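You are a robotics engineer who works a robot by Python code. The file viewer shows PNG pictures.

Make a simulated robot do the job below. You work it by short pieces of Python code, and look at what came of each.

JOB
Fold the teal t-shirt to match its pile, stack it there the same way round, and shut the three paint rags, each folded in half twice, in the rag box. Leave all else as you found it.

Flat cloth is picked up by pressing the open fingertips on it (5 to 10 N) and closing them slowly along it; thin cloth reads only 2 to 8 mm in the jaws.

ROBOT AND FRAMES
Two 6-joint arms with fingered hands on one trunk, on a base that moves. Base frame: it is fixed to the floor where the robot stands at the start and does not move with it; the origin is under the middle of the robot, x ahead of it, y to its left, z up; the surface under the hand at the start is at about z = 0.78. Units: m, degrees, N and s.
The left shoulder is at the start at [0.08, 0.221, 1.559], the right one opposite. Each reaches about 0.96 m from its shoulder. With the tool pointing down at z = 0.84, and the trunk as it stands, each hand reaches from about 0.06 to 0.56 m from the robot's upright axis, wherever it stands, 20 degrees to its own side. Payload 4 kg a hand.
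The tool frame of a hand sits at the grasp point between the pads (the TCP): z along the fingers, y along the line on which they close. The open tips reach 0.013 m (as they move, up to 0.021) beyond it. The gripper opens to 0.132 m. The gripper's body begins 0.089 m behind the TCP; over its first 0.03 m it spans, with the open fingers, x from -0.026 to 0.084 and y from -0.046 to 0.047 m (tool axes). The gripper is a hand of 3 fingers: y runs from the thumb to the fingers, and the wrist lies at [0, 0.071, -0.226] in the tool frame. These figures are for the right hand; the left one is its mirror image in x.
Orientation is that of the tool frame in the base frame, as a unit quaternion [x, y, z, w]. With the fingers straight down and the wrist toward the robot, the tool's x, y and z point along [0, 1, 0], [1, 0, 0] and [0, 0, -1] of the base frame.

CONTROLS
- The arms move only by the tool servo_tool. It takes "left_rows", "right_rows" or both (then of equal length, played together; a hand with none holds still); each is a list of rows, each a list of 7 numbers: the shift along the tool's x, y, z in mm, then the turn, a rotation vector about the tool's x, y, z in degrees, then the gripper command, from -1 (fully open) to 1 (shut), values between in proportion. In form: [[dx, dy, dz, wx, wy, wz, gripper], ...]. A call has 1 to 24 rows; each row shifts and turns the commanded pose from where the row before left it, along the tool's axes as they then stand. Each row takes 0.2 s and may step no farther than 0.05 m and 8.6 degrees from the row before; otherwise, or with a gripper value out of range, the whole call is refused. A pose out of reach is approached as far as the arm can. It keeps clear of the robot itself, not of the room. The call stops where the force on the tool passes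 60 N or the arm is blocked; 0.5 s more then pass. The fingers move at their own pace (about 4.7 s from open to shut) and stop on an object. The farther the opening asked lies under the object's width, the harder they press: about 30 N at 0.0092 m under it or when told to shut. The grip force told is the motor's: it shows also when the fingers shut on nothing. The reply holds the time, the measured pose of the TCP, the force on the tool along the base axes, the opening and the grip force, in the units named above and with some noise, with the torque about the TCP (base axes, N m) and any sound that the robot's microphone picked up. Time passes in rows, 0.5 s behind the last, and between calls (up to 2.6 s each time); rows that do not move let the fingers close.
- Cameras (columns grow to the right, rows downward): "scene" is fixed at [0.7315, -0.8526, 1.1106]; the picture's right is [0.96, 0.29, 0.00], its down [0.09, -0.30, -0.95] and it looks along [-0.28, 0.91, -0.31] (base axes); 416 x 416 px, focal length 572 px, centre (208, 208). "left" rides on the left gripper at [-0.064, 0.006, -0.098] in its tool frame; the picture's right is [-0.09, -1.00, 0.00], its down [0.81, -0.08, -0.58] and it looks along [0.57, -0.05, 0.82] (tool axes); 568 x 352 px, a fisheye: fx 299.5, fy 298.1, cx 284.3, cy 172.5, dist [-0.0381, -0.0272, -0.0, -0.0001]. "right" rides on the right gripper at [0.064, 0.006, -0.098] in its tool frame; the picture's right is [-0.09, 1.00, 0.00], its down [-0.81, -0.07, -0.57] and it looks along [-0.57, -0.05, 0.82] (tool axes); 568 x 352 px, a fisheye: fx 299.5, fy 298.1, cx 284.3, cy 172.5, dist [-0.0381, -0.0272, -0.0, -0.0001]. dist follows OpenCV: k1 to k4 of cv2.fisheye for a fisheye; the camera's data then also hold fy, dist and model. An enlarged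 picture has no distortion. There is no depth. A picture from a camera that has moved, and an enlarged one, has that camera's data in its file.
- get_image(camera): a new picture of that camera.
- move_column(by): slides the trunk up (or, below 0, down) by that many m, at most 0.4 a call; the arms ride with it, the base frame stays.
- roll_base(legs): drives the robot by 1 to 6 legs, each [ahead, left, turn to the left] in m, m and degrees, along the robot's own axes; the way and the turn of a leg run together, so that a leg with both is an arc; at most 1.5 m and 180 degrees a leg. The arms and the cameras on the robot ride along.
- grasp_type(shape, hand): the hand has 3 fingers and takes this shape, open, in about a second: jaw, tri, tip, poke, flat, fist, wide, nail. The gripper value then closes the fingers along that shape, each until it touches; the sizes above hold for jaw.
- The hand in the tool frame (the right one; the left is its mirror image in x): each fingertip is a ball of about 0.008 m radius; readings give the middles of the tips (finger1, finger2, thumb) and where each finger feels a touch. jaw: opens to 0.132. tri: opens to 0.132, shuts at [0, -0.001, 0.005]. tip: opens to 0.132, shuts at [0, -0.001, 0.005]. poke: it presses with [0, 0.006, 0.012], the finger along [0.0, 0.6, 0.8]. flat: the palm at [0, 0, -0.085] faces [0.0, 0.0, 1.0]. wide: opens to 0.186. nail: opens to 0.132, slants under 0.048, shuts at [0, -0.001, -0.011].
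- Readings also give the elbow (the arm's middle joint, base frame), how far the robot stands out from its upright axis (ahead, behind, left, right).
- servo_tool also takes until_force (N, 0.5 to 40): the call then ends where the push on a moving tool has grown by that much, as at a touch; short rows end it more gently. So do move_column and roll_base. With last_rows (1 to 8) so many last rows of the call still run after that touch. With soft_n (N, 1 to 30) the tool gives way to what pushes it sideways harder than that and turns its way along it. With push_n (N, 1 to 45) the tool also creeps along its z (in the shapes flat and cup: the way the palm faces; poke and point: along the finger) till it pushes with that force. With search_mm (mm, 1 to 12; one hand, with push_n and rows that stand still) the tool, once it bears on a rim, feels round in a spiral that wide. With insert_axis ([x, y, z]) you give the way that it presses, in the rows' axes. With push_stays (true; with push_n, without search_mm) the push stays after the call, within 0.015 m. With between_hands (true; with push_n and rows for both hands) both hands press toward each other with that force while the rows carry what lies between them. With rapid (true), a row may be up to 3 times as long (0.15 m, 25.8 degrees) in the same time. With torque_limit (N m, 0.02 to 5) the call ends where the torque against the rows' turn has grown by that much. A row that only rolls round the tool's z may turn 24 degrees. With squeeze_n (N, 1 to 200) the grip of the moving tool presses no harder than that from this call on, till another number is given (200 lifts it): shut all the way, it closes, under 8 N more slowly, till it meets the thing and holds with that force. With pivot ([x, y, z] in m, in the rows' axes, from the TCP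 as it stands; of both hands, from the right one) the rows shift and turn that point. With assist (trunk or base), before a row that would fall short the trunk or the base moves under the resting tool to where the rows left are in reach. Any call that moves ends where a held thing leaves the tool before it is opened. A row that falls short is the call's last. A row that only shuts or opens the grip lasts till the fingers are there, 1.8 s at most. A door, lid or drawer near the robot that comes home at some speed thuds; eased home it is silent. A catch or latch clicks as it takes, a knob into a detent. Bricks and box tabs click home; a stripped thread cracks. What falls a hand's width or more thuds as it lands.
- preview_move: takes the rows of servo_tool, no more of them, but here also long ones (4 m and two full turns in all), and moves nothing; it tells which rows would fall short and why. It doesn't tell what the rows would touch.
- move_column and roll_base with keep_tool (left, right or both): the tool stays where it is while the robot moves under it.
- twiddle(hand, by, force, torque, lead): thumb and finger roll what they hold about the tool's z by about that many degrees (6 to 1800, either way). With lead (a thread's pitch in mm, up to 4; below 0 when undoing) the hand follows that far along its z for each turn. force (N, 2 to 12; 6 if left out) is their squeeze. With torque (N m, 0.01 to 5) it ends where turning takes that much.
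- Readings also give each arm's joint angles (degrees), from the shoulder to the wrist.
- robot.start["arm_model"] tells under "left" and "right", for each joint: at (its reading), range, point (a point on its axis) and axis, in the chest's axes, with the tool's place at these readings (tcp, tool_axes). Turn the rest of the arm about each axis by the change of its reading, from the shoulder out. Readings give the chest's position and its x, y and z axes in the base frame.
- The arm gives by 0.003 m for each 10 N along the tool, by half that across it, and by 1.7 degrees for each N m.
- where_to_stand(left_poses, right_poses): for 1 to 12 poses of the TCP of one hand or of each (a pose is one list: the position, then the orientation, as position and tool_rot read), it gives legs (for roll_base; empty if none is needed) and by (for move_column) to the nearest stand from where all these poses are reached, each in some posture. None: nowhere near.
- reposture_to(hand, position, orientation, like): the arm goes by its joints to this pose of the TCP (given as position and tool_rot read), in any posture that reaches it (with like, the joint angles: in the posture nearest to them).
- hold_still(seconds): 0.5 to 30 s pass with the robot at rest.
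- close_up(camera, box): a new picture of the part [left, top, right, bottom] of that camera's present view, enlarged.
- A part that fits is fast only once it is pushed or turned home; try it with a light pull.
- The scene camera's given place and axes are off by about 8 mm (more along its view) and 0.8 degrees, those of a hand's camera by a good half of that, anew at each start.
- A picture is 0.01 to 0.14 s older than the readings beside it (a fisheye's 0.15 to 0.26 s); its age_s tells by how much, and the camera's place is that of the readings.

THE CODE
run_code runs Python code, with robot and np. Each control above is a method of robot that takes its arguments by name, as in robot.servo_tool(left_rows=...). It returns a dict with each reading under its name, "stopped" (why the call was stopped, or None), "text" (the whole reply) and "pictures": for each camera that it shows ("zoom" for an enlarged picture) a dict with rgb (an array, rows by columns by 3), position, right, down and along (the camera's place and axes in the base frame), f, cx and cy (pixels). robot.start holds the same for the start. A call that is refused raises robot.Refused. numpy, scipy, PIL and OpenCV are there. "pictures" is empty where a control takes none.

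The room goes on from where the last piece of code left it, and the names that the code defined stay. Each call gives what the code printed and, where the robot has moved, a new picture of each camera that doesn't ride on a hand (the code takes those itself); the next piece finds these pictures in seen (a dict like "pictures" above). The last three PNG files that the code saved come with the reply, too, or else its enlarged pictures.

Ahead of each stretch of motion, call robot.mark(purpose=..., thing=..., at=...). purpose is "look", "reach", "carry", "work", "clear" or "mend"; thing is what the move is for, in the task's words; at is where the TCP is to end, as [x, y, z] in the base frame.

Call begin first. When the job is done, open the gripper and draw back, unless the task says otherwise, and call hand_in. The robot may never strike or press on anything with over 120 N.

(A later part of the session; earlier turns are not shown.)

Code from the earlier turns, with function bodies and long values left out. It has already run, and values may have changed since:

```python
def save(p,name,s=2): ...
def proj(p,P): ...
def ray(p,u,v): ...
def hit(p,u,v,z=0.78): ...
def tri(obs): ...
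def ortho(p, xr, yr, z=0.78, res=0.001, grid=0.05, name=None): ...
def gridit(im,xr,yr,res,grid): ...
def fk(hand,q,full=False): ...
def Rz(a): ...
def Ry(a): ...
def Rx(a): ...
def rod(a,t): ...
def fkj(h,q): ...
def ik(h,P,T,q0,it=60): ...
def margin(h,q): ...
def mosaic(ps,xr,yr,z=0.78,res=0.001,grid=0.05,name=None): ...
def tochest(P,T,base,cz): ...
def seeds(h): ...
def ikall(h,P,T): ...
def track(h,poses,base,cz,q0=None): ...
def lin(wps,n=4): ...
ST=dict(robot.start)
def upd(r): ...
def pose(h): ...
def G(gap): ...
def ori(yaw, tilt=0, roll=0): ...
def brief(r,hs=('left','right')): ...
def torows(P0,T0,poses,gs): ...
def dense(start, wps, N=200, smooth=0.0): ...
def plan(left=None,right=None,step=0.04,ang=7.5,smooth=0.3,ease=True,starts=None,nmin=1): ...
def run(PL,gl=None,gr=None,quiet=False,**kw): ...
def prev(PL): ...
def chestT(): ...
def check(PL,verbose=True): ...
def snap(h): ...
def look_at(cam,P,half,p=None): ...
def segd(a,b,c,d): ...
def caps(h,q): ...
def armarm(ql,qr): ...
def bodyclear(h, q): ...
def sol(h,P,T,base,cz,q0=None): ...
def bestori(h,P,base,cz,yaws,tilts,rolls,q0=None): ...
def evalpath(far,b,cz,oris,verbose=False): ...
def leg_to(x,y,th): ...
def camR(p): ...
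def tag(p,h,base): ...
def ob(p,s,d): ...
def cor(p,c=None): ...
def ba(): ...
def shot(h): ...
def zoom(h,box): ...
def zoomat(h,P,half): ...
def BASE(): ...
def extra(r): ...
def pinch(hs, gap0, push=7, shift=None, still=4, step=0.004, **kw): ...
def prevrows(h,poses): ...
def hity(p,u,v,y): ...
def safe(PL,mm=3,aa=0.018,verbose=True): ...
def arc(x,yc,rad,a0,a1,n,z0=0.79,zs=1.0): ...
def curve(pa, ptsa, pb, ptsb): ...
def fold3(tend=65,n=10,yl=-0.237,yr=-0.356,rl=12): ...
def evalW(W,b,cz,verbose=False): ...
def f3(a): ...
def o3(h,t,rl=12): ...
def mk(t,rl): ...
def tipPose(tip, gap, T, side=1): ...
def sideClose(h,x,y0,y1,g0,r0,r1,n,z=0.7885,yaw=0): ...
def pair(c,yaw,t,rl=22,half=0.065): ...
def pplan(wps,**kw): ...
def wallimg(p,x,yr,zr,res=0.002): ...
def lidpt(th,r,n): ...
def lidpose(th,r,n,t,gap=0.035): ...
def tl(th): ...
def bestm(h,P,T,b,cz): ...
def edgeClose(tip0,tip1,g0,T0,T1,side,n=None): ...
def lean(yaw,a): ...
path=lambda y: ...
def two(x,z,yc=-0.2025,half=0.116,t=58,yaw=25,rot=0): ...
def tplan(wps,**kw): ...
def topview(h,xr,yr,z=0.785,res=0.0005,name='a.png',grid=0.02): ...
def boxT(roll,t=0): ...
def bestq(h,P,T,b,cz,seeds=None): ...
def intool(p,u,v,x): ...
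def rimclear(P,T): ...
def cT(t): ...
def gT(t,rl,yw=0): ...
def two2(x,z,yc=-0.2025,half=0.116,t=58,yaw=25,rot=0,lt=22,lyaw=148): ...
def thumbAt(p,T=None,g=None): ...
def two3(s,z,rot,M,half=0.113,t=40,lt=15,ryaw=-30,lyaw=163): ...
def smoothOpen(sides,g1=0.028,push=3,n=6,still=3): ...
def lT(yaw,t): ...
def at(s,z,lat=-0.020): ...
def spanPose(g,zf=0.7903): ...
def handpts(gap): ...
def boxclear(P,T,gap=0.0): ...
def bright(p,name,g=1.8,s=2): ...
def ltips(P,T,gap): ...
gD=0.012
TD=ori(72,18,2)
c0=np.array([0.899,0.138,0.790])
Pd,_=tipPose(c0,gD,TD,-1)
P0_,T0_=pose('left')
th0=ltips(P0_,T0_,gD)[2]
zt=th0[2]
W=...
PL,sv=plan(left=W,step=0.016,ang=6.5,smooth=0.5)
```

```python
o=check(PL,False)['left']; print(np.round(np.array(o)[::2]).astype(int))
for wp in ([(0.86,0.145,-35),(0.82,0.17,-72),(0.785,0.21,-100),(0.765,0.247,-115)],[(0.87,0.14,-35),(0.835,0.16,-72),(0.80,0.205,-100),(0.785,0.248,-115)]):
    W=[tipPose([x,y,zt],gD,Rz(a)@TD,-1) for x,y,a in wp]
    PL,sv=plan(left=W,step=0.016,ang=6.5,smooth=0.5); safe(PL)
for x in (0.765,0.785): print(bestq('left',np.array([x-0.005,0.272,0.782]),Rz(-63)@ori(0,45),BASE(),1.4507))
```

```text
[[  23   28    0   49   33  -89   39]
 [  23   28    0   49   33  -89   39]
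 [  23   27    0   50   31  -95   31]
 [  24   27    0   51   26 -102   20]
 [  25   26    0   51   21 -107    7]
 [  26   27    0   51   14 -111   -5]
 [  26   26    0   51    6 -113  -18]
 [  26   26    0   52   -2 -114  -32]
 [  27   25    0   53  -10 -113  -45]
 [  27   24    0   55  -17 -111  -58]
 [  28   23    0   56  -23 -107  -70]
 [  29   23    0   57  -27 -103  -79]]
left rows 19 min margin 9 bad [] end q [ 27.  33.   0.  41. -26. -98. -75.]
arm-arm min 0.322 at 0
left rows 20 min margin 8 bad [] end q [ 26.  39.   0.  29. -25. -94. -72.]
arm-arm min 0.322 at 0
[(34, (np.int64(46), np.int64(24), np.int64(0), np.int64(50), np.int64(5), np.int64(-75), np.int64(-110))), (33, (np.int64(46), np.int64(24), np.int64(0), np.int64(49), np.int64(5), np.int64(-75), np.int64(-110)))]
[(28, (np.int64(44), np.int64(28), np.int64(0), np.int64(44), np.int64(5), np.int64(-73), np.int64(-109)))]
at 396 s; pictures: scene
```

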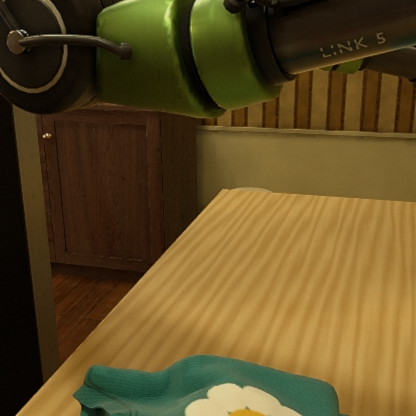

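```python
W=[tipPose([x,y,zt],gD,Rz(a)@TD,-1) for x,y,a in [(0.86,0.145,-35),(0.82,0.17,-72),(0.785,0.21,-100),(0.765,0.249,-115)]]
PL,sv=plan(left=W,step=0.016,ang=6.5,smooth=0.5)
PL['left']=[(P0_,T0_)]*3+PL['left']
if safe(PL):
    robot.mark(purpose='work',thing='orange paint rag',at=[float(v) for v in W[-1][0]])
    r=run(PL,gl=G(gD),push_n=4); extra(r); print(ST.get('left_touch'), ltips(*pose('left'),gD).round(4))
    p=shot('left'); save(p,'l0.png')
    zs=robot.close_up(camera='scene',box=[296,140,416,260])['pictures']['zoom']; save(zs,'z1.png')
```

```text
left rows 23 min margin 9 bad [] end q [ 27.  33.   0.  40. -26. -98. -75.]
arm-arm min 0.322 at 0
t=401.2 stopped=None
  left p=[0.7801, 0.2404, 0.7957] F=[1.1, -4.4, 13.0] gap=0.0124 gf=1.6 q=[27.7, 33.7, 0.0, 38.7, -25.6, -97.0, -74.3]
  >> ['stops so far: 1']
[None, None, [0.0047, -0.0109, 0.0131]] [[0.798  0.2378 0.7895]
 [0.7818 0.2214 0.7962]
 [0.7695 0.2485 0.79  ]]
at 401 s; pictures: scene, l0.png, z1.png
```

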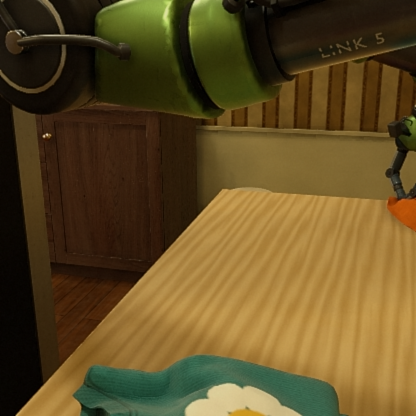

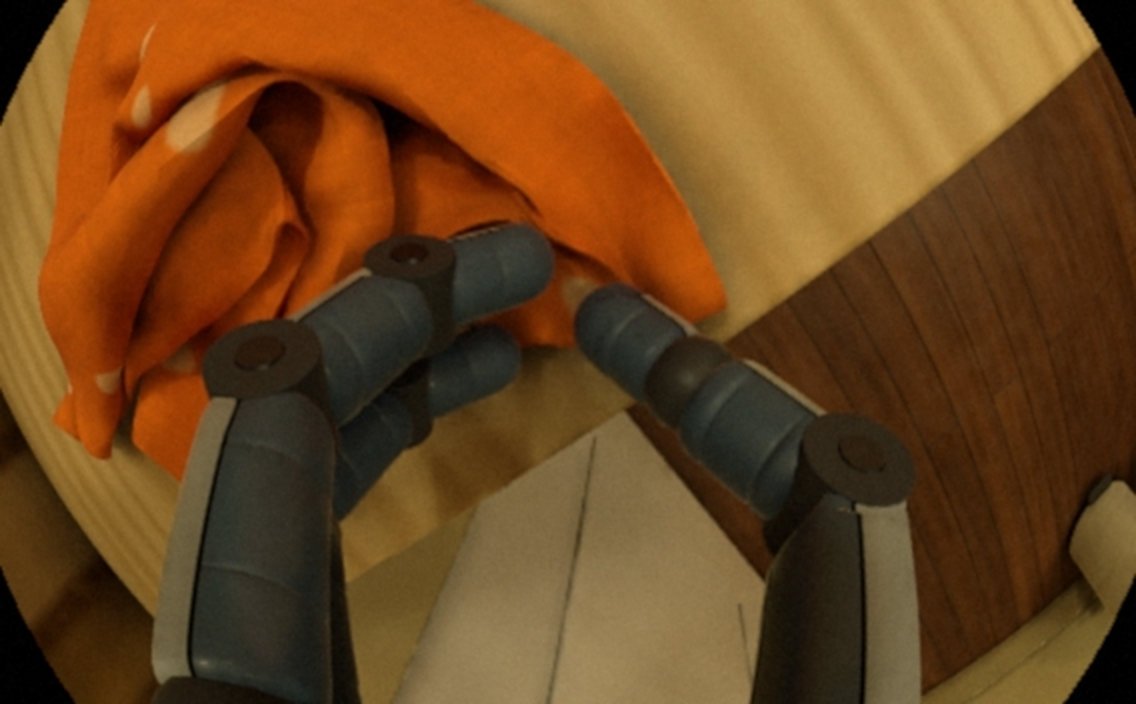

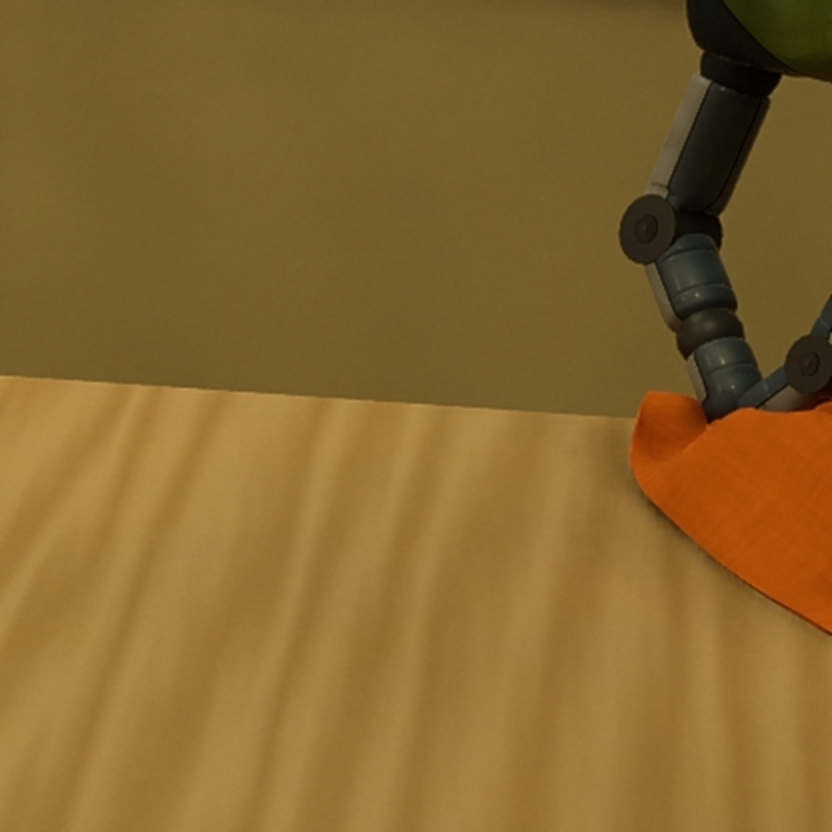

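```python
O5=zoom('left',[255,85,385,200]); save(O5,'z1.png')
zs=robot.close_up(camera='scene',box=[366,175,416,235])['pictures']['zoom']; save(zs,'z2.png')
m=mosaic([p],(0.70,0.92),(0.08,0.30),z=0.785,res=0.00025,grid=0.01,name='a.png')
print(hit(p,725/2,305/2,0.785),hit(p,725/2,305/2,0.795)); 
for u,v in [(1098,48),(900,213),(725,340),(480,505),(350,582)]: print(hit(p,u/2,v/2,0.78).round(4))
```

```text
[0.7539 0.2574 0.785 ] [0.7537 0.2545 0.795 ]
[0.6058 0.2624 0.78  ]
[0.7077 0.2644 0.78  ]
[0.7583 0.2657 0.78  ]
[0.8329 0.2685 0.78  ]
[0.8911 0.2699 0.78  ]
at 401 s; pictures: z1.png, z2.png, a.png
```

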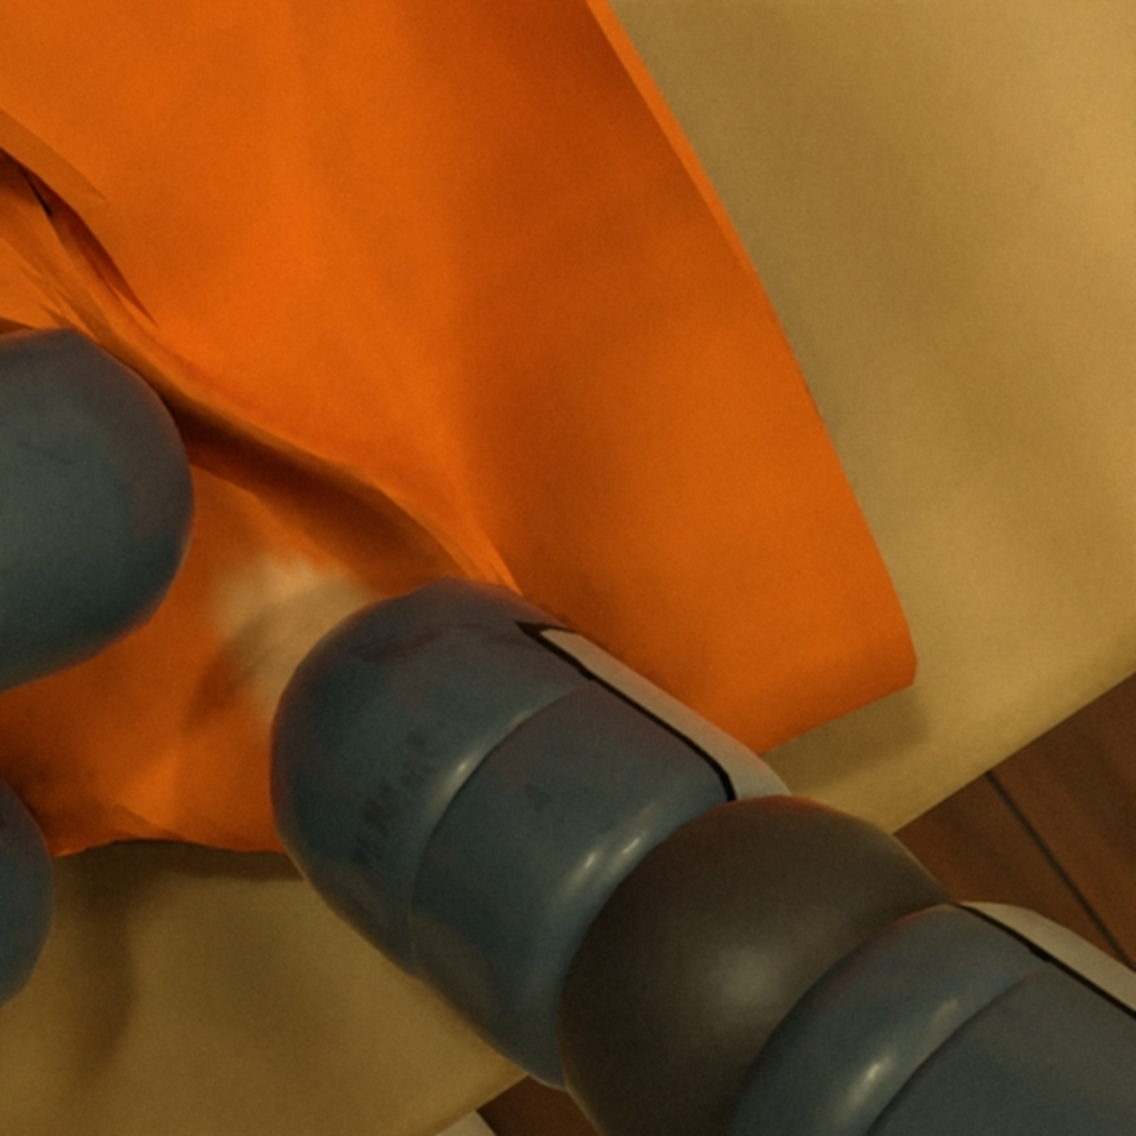

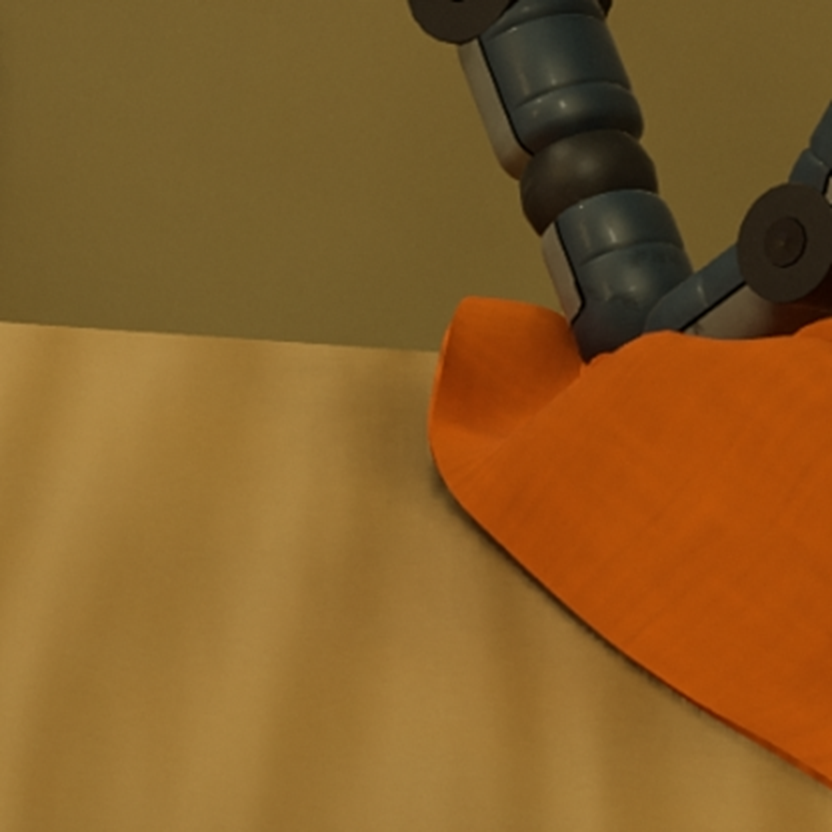

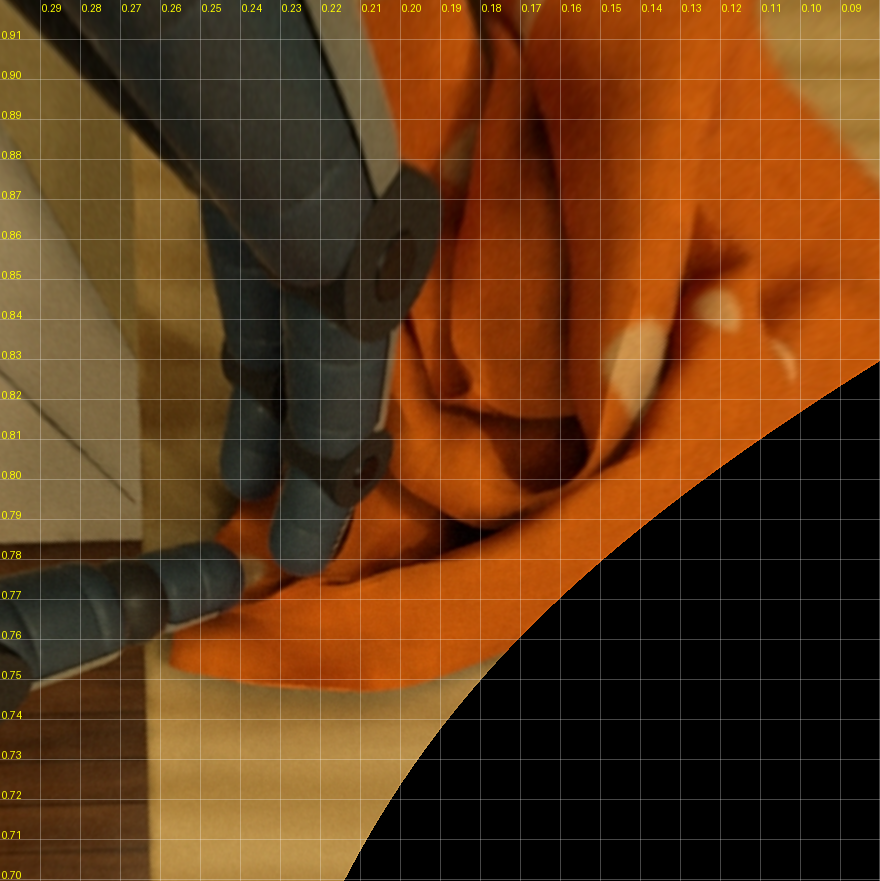

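```python
P0_,T0_=pose('left')
TE=Rz(-55)@ori(0,20)
W=[(P0_+[0,0,0.022],T0_),tipPose([0.7665,0.238,0.818],0.04,TE,1)]
PL,sv=plan(left=W,step=0.008,ang=4,smooth=0.3)
if safe(PL):
    robot.mark(purpose='reach',thing='orange paint rag',at=[float(v) for v in W[-1][0]])
    run(PL,gl=[G(gD) if s<0.6 else G(0.04) for s in sv])
    print(ltips(*pose('left'),0.04).round(4))
    p=shot('left'); save(p,'l0.png')
    m=mosaic([p],(0.70,0.84),(0.17,0.31),z=0.783,res=0.00015,grid=0.01,name='a.png')
    zs=robot.close_up(camera='scene',box=[356,165,416,235])['pictures']['zoom']; save(zs,'z2.png')
```

```text
left rows 10 min margin 14 bad [] end q [ 35.  14.   0.  74. -20. -89. -89.]
arm-arm min 0.322 at 0
t=403.6 stopped=None
  left p=[0.7481, 0.2607, 0.8077] F=[0.3, -0.5, -0.4] gap=0.0391 gf=0.0 q=[34.9, 13.3, 0.0, 74.8, -20.1, -88.2, -89.3]
[[0.774  0.2445 0.8125]
 [0.7543 0.2308 0.8125]
 [0.7338 0.2812 0.7945]]
at 404 s; pictures: scene, l0.png, a.png, z2.png
```

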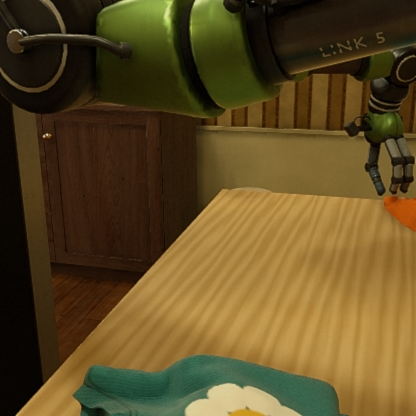

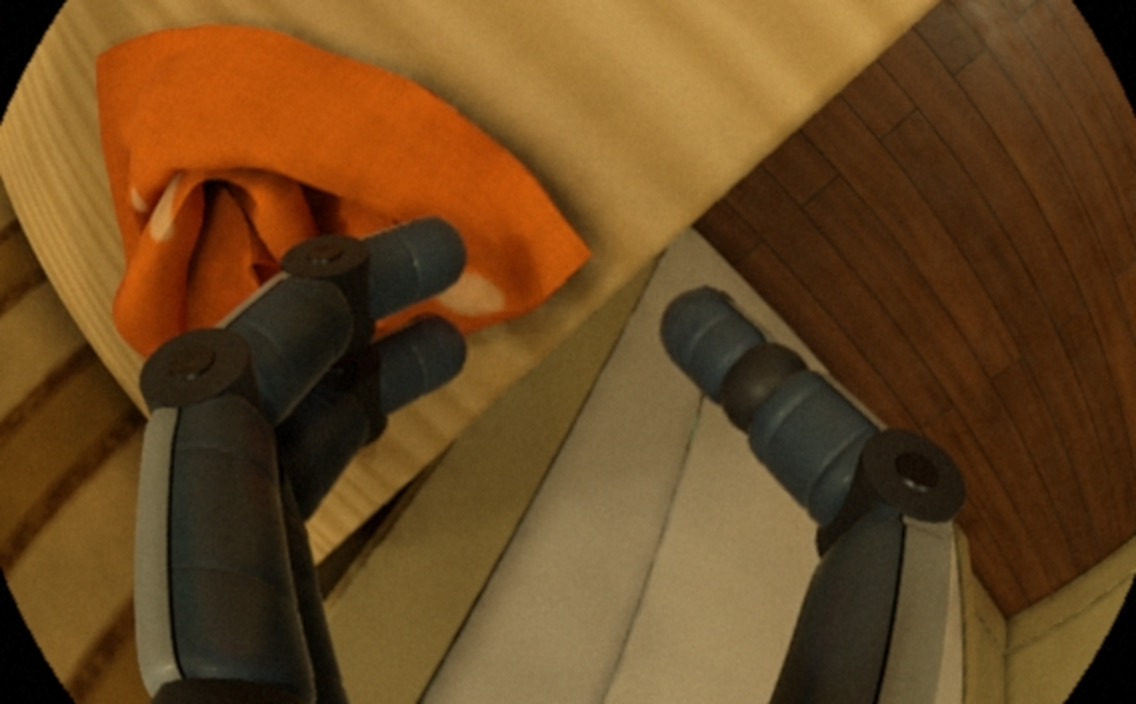

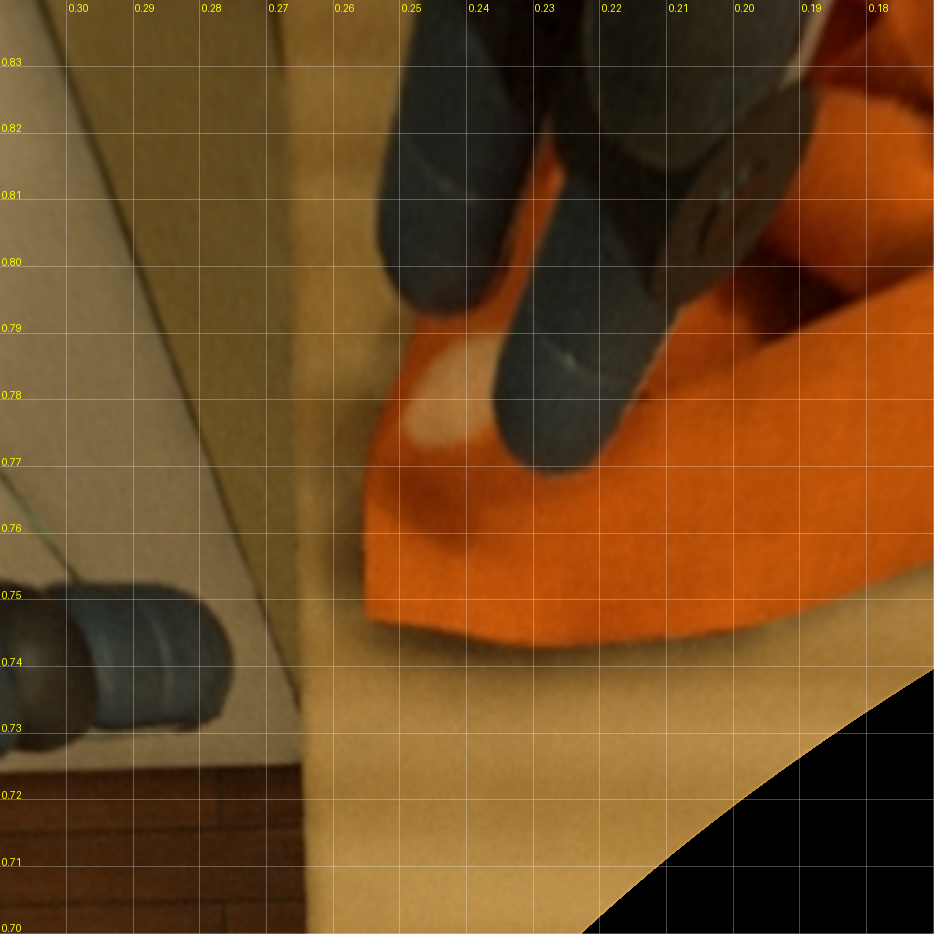

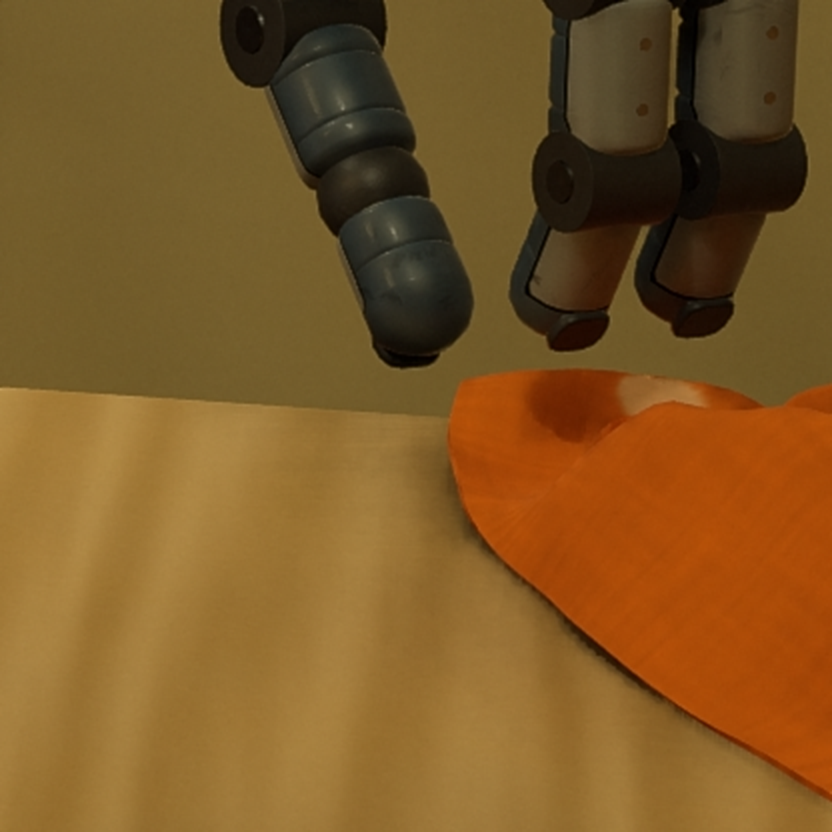

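```python
W=[tipPose([0.7615,0.2375,0.797],0.04,TE,1)]
PL,sv=plan(left=W,step=0.008,ang=4)
robot.mark(purpose='work',thing='orange paint rag',at=[0.75,0.285,0.78])
run(PL,gl=G(0.04))
P0_,T0_=pose('left'); f0=ltips(P0_,T0_,0.04)[:2].mean(0)
TE2=Rz(-75)@ori(0,24)
PL,sv=plan(left=[tipPose([0.758,0.2625,f0[2]],0.04,TE2,1)],step=0.005,ang=3.5)
PL['left']=[(P0_,T0_)]*5+PL['left']
if safe(PL):
    r=run(PL,gl=G(0.04),push_n=3); extra(r); print(ST.get('left_touch'), ltips(*pose('left'),0.04).round(4))
    p=shot('left'); save(p,'l0.png')
    m=mosaic([p],(0.70,0.84),(0.17,0.31),z=0.783,res=0.00015,grid=0.01,name='a.png')
    zs=robot.close_up(camera='scene',box=[356,165,416,235])['pictures']['zoom']; save(zs,'z2.png')
```

```text
t=404.7 stopped=None
  left p=[0.7456, 0.2604, 0.7909] F=[-0.2, -0.8, 0.3] gap=0.0391 gf=0.0 q=[35.0, 13.4, 0.0, 71.9, -20.1, -85.4, -88.5]
left rows 12 min margin 30 bad [] end q [  39.   20.    0.   62.  -15.  -76. -111.]
arm-arm min 0.322 at 0
t=407.7 stopped=None
  left p=[0.7539, 0.286, 0.7823] F=[-0.3, -3.0, 8.8] gap=0.0415 gf=0.1 q=[39.0, 19.9, 0.0, 60.7, -14.5, -74.6, -110.5]
  >> ['stops so far: 1']
[None, None, [0.0047, -0.0109, 0.0131]] [[0.7727 0.2626 0.7894]
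 [0.7496 0.2563 0.7894]
 [0.7476 0.309  0.767 ]]
at 408 s; pictures: scene, l0.png, a.png, z2.png
```

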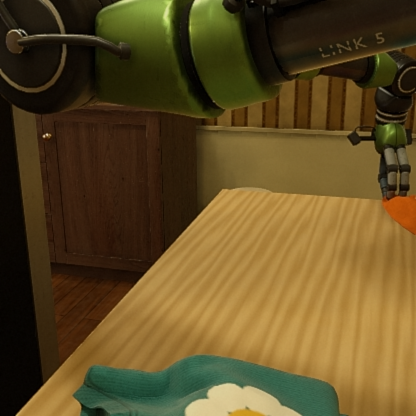

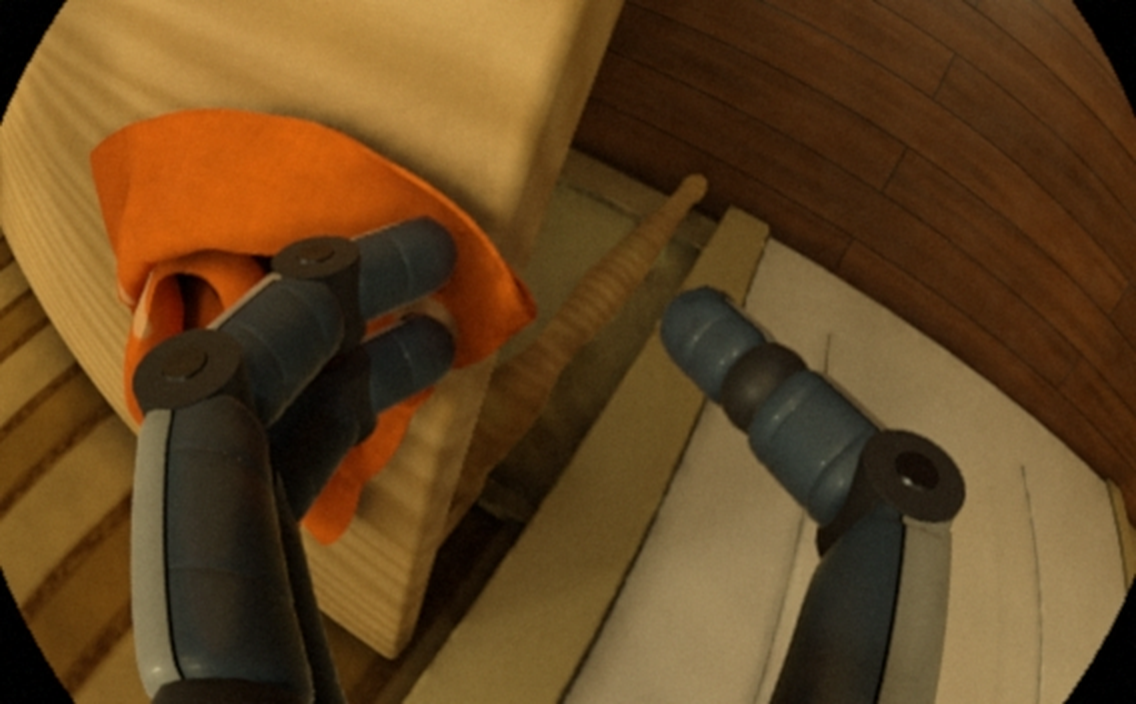

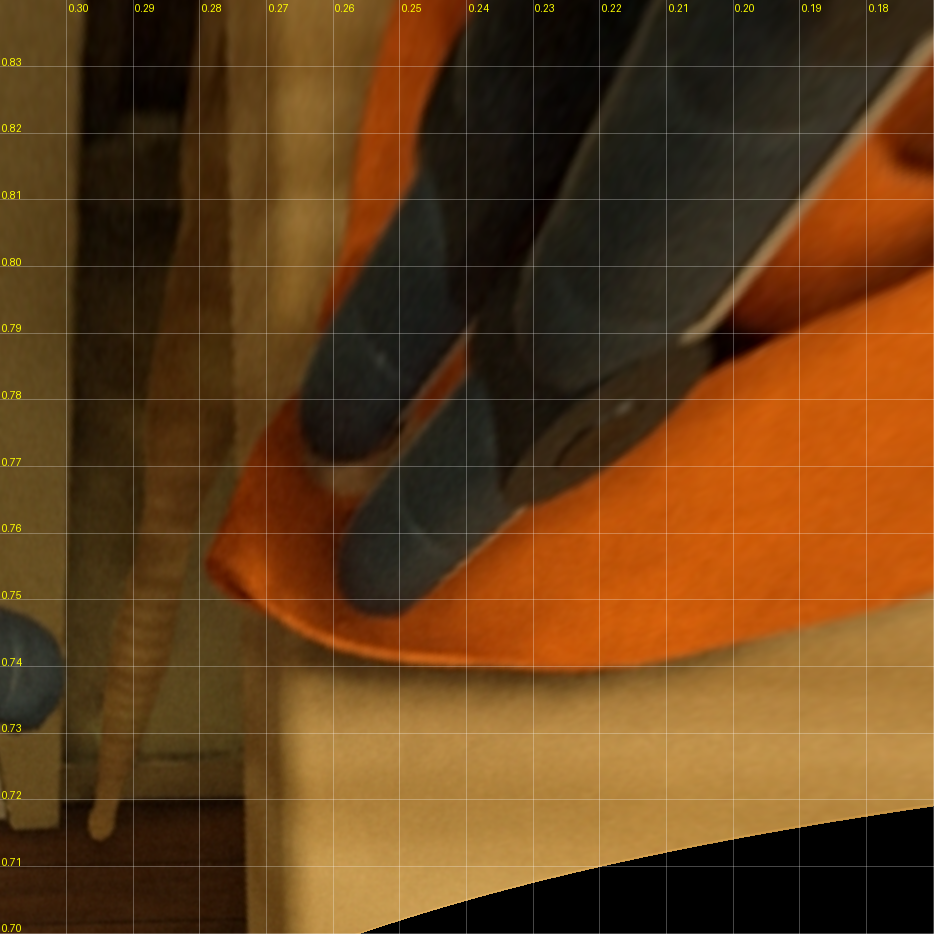

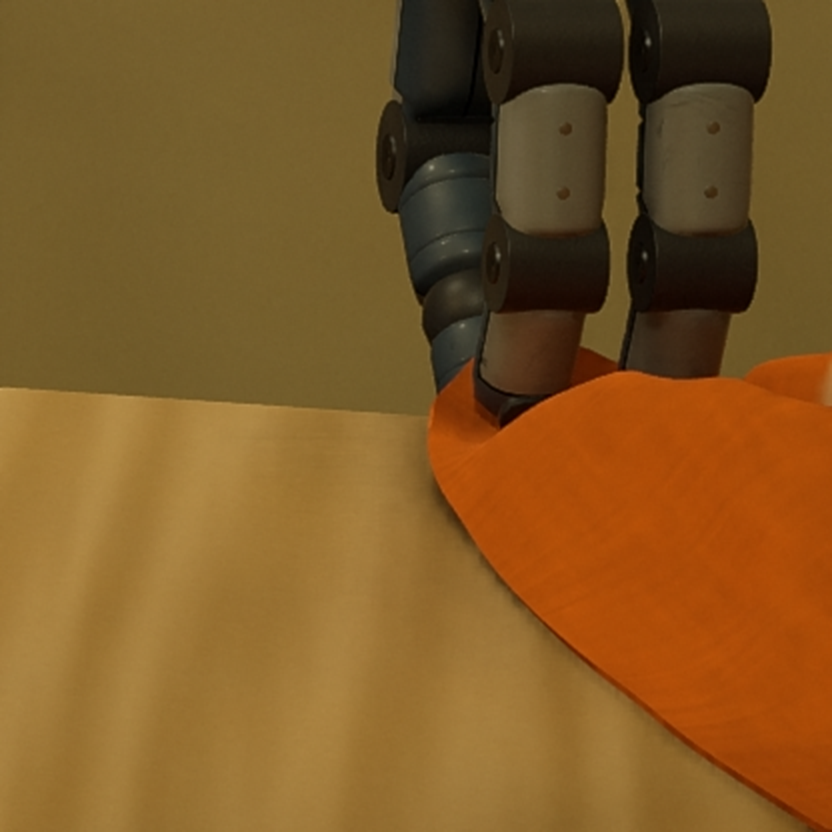

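```python
P0_,T0_=pose('left'); f0=ltips(P0_,T0_,0.04)[:2].mean(0)
ps,gs=edgeClose(f0,f0+[-0.0005,0.003,0.0045],0.04,T0_,Rz(-75)@ori(0,22),1,n=10)
PL={'left':ps[1:]+[ps[-1]]*3}
robot.mark(purpose='reach',thing='orange paint rag',at=[float(v) for v in ps[-1][0]])
r=run(PL,gl=gs[1:]+[1.0]*3); extra(r); print(ST['left_fingertips'])
p=shot('left'); save(p,'l0.png')
O5=zoom('left',[220,100,340,210]); save(O5,'z1.png')
```

```text
t=410.8 stopped=None
  left p=[0.756, 0.2715, 0.7924] F=[0.0, -2.0, 6.0] gap=0.0 gf=29.9 q=[36.3, 17.2, 0.0, 66.6, -17.2, -77.5, -108.5]
  >> ['stops so far: 1']
[[-0.012, 0.0088, 0.0057], [0.012, 0.008, 0.0056], [0.0001, -0.0042, 0.0043]]
at 411 s; pictures: scene, l0.png, z1.png
```

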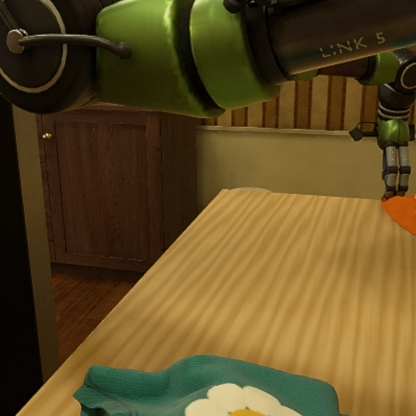

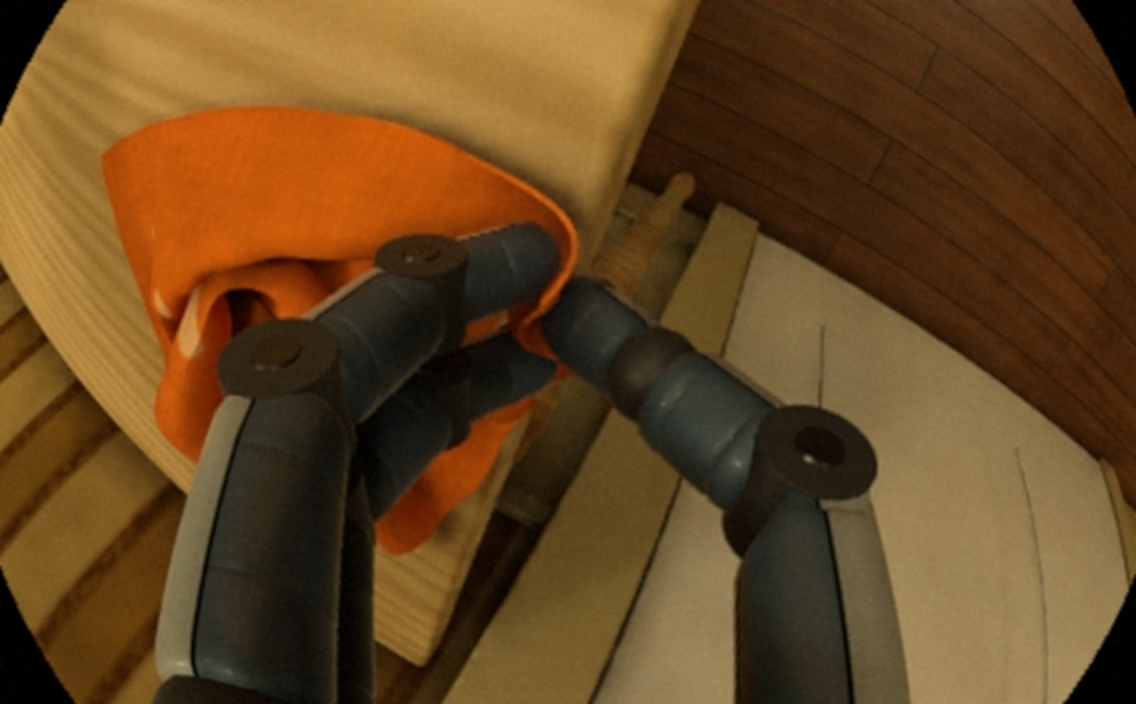

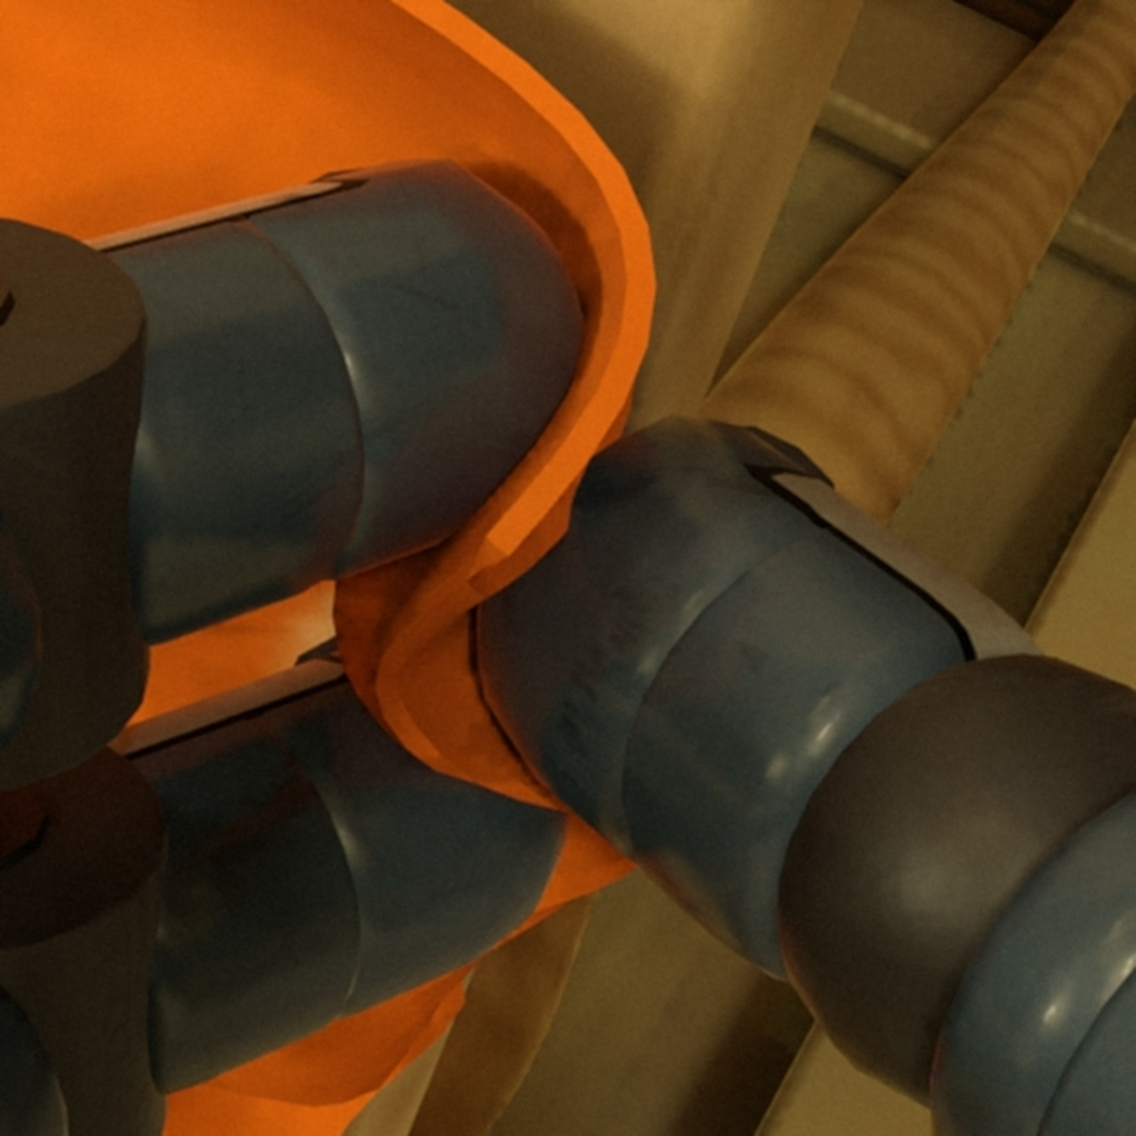

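```python
P0_,T0_=pose('left'); PR0,TR0=pose('right')
WL=[(P0_+[0.005,-0.012,0.09],Rz(-62)@ori(0,24)),(np.array([0.79,0.13,1.06]),Rz(-15)@ori(0,40)),(np.array([0.81,-0.05,1.14]),ori(35,55))]
WR=[(PR0+[-0.02,0.01,0.005],boxT(0,20)),(np.array([0.81,-0.37,0.93]),ori(-90,38)),(np.array([0.735,-0.27,0.905]),Rz(20)@ori(-90,55))]
PL,sv=plan(left=WL,right=WR,step=0.028,ang=7,smooth=0.4)
if safe(PL):
    robot.mark(purpose='carry',thing='orange paint rag',at=[0.725,-0.05,1.14])
    run(PL,gl=1.0,gr=G(0.03))
    r=upd(robot.roll_base(legs=[leg_to(0.197,-0.218,0)])); brief(r,['left','right']); print(BASE(),ST['chest position'])
    robot.hold_still(seconds=1.0)
    save(shot('left'),'l0.png'); save(shot('right'),'r0.png')
```

```text
left rows 20 min margin 0 bad [(7, np.float64(0.004)), (8, np.float64(0.028)), (9, np.float64(0.051)), (10, np.float64(0.072)), (11, np.float64(0.089)), (12, np.float64(0.106)), (13, np.float64(0.114)), (14, np.float64(0.109)), (15, np.float64(0.095)), (16, np.float64(0.075)), (17, np.float64(0.051)), (18, np.float64(0.025)), (19, np.float64(0.011))] end q [  -3.    2.    0.  138.   23. -115.   42.]
right rows 20 min margin 20 bad [] end q [ -9. -23.   0. 110.  61. -59.  37.]
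arm-arm min 0.239 at 19
NOT SAFE ['left hand would fall short: row 9, 10, 11, 12, 13, 14, 15, 16, 17, 18, 19 (row 9: joint 5 at its end (1 is at the shoulder); short by 0.026 m and 6.0 degrees; the last pose is in reach with the trunk moved by 0.05 m; with assist the robot looks for a place from which the rows are in reach)'] [0.322 0.322 0.322 0.322 0.322 0.322 0.322 0.322 0.322 0.322 0.322 0.322 0.322 0.322 0.322 0.321 0.296 0.271 0.249 0.239]
at 411 s; pictures: scene
```

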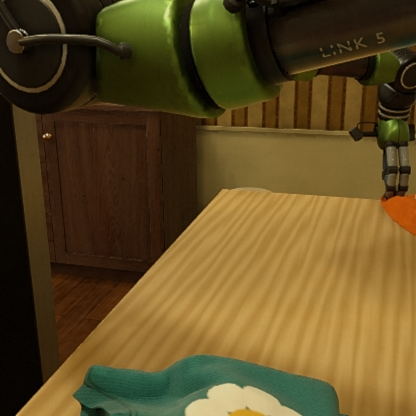

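```python
for WL in ([(P0_+[0.005,-0.012,0.08],Rz(-58)@ori(0,34)),(np.array([0.80,0.13,1.02]),Rz(-18)@ori(0,60)),(np.array([0.81,-0.05,1.13]),ori(35,62))],
           [(P0_+[0.01,-0.012,0.08],Rz(-58)@ori(0,36)),(np.array([0.81,0.13,1.02]),Rz(-20)@ori(0,66)),(np.array([0.81,-0.05,1.14]),ori(35,66))]):
    PL,sv=plan(left=WL,right=WR,step=0.028,ang=7,smooth=0.4)
    print(safe(PL))
```

```text
left rows 19 min margin 8 bad [] end q [  -3.   -4.    0.  139.   21. -105.   37.]
right rows 19 min margin 20 bad [] end q [ -9. -23.   0. 110.  61. -59.  37.]
arm-arm min 0.221 at 18
True
left rows 20 min margin 7 bad [] end q [  -3.   -6.    0.  140.   20. -101.   35.]
right rows 20 min margin 20 bad [] end q [ -9. -23.   0. 110.  61. -59.  37.]
arm-arm min 0.222 at 19
True
at 411 s; pictures: scene
```

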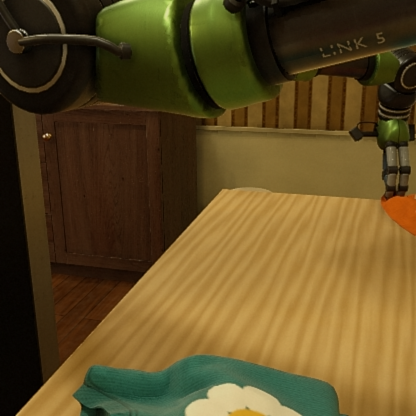

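```python
WL=[(P0_+[0.005,-0.012,0.08],Rz(-58)@ori(0,34)),(np.array([0.80,0.13,1.02]),Rz(-18)@ori(0,60)),(np.array([0.815,-0.05,1.125]),ori(35,62))]
PL,sv=plan(left=WL,right=WR,step=0.028,ang=7,smooth=0.4)
if safe(PL):
    robot.mark(purpose='carry',thing='orange paint rag',at=[0.73,-0.05,1.125])
    run(PL,gl=1.0,gr=G(0.03))
    r=upd(robot.roll_base(legs=[leg_to(0.197,-0.218,0)])); brief(r,['left','right']); print(BASE(),ST['chest position'])
    robot.hold_still(seconds=1.0)
    save(shot('left'),'l0.png'); save(shot('right'),'r0.png')
    zs=robot.close_up(camera='scene',box=[216,0,416,280])['pictures']['zoom']; save(zs,'z2.png')
```

```text
left rows 19 min margin 8 bad [] end q [  -3.   -4.    0.  138.   21. -104.   36.]
right rows 19 min margin 20 bad [] end q [ -9. -23.   0. 110.  61. -59.  37.]
arm-arm min 0.219 at 18
t=415.4 stopped=None
  left p=[0.8153, -0.052, 1.1213] F=[1.5, 0.2, -0.2] gap=0.0 gf=29.9 q=[-3.2, -4.8, 0.0, 137.7, 20.4, -103.5, 36.0]
  right p=[0.735, -0.2702, 0.9054] F=[1.1, -3.6, 1.7] gap=0.0298 gf=0.0 q=[-9.8, -23.0, 0.0, 110.0, 61.1, -58.0, 38.0]
t=417.4 stopped=None
  left p=[0.7336, -0.0525, 1.1206] F=[1.5, -0.6, -0.1] gap=0.0 gf=30.0 q=[-3.2, -4.8, 0.0, 137.7, 20.5, -103.5, 35.8]
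  right p=[0.6528, -0.2705, 0.9046] F=[0.8, -3.1, 1.2] gap=0.0298 gf=0.1 q=[-9.5, -22.9, 0.0, 109.9, 61.3, -58.7, 37.5]
(np.float64(0.1994), np.float64(-0.2172), 0.2) [0.1994, -0.2172, 1.4507]
at 420 s; pictures: scene, l0.png, r0.png, z2.png
```

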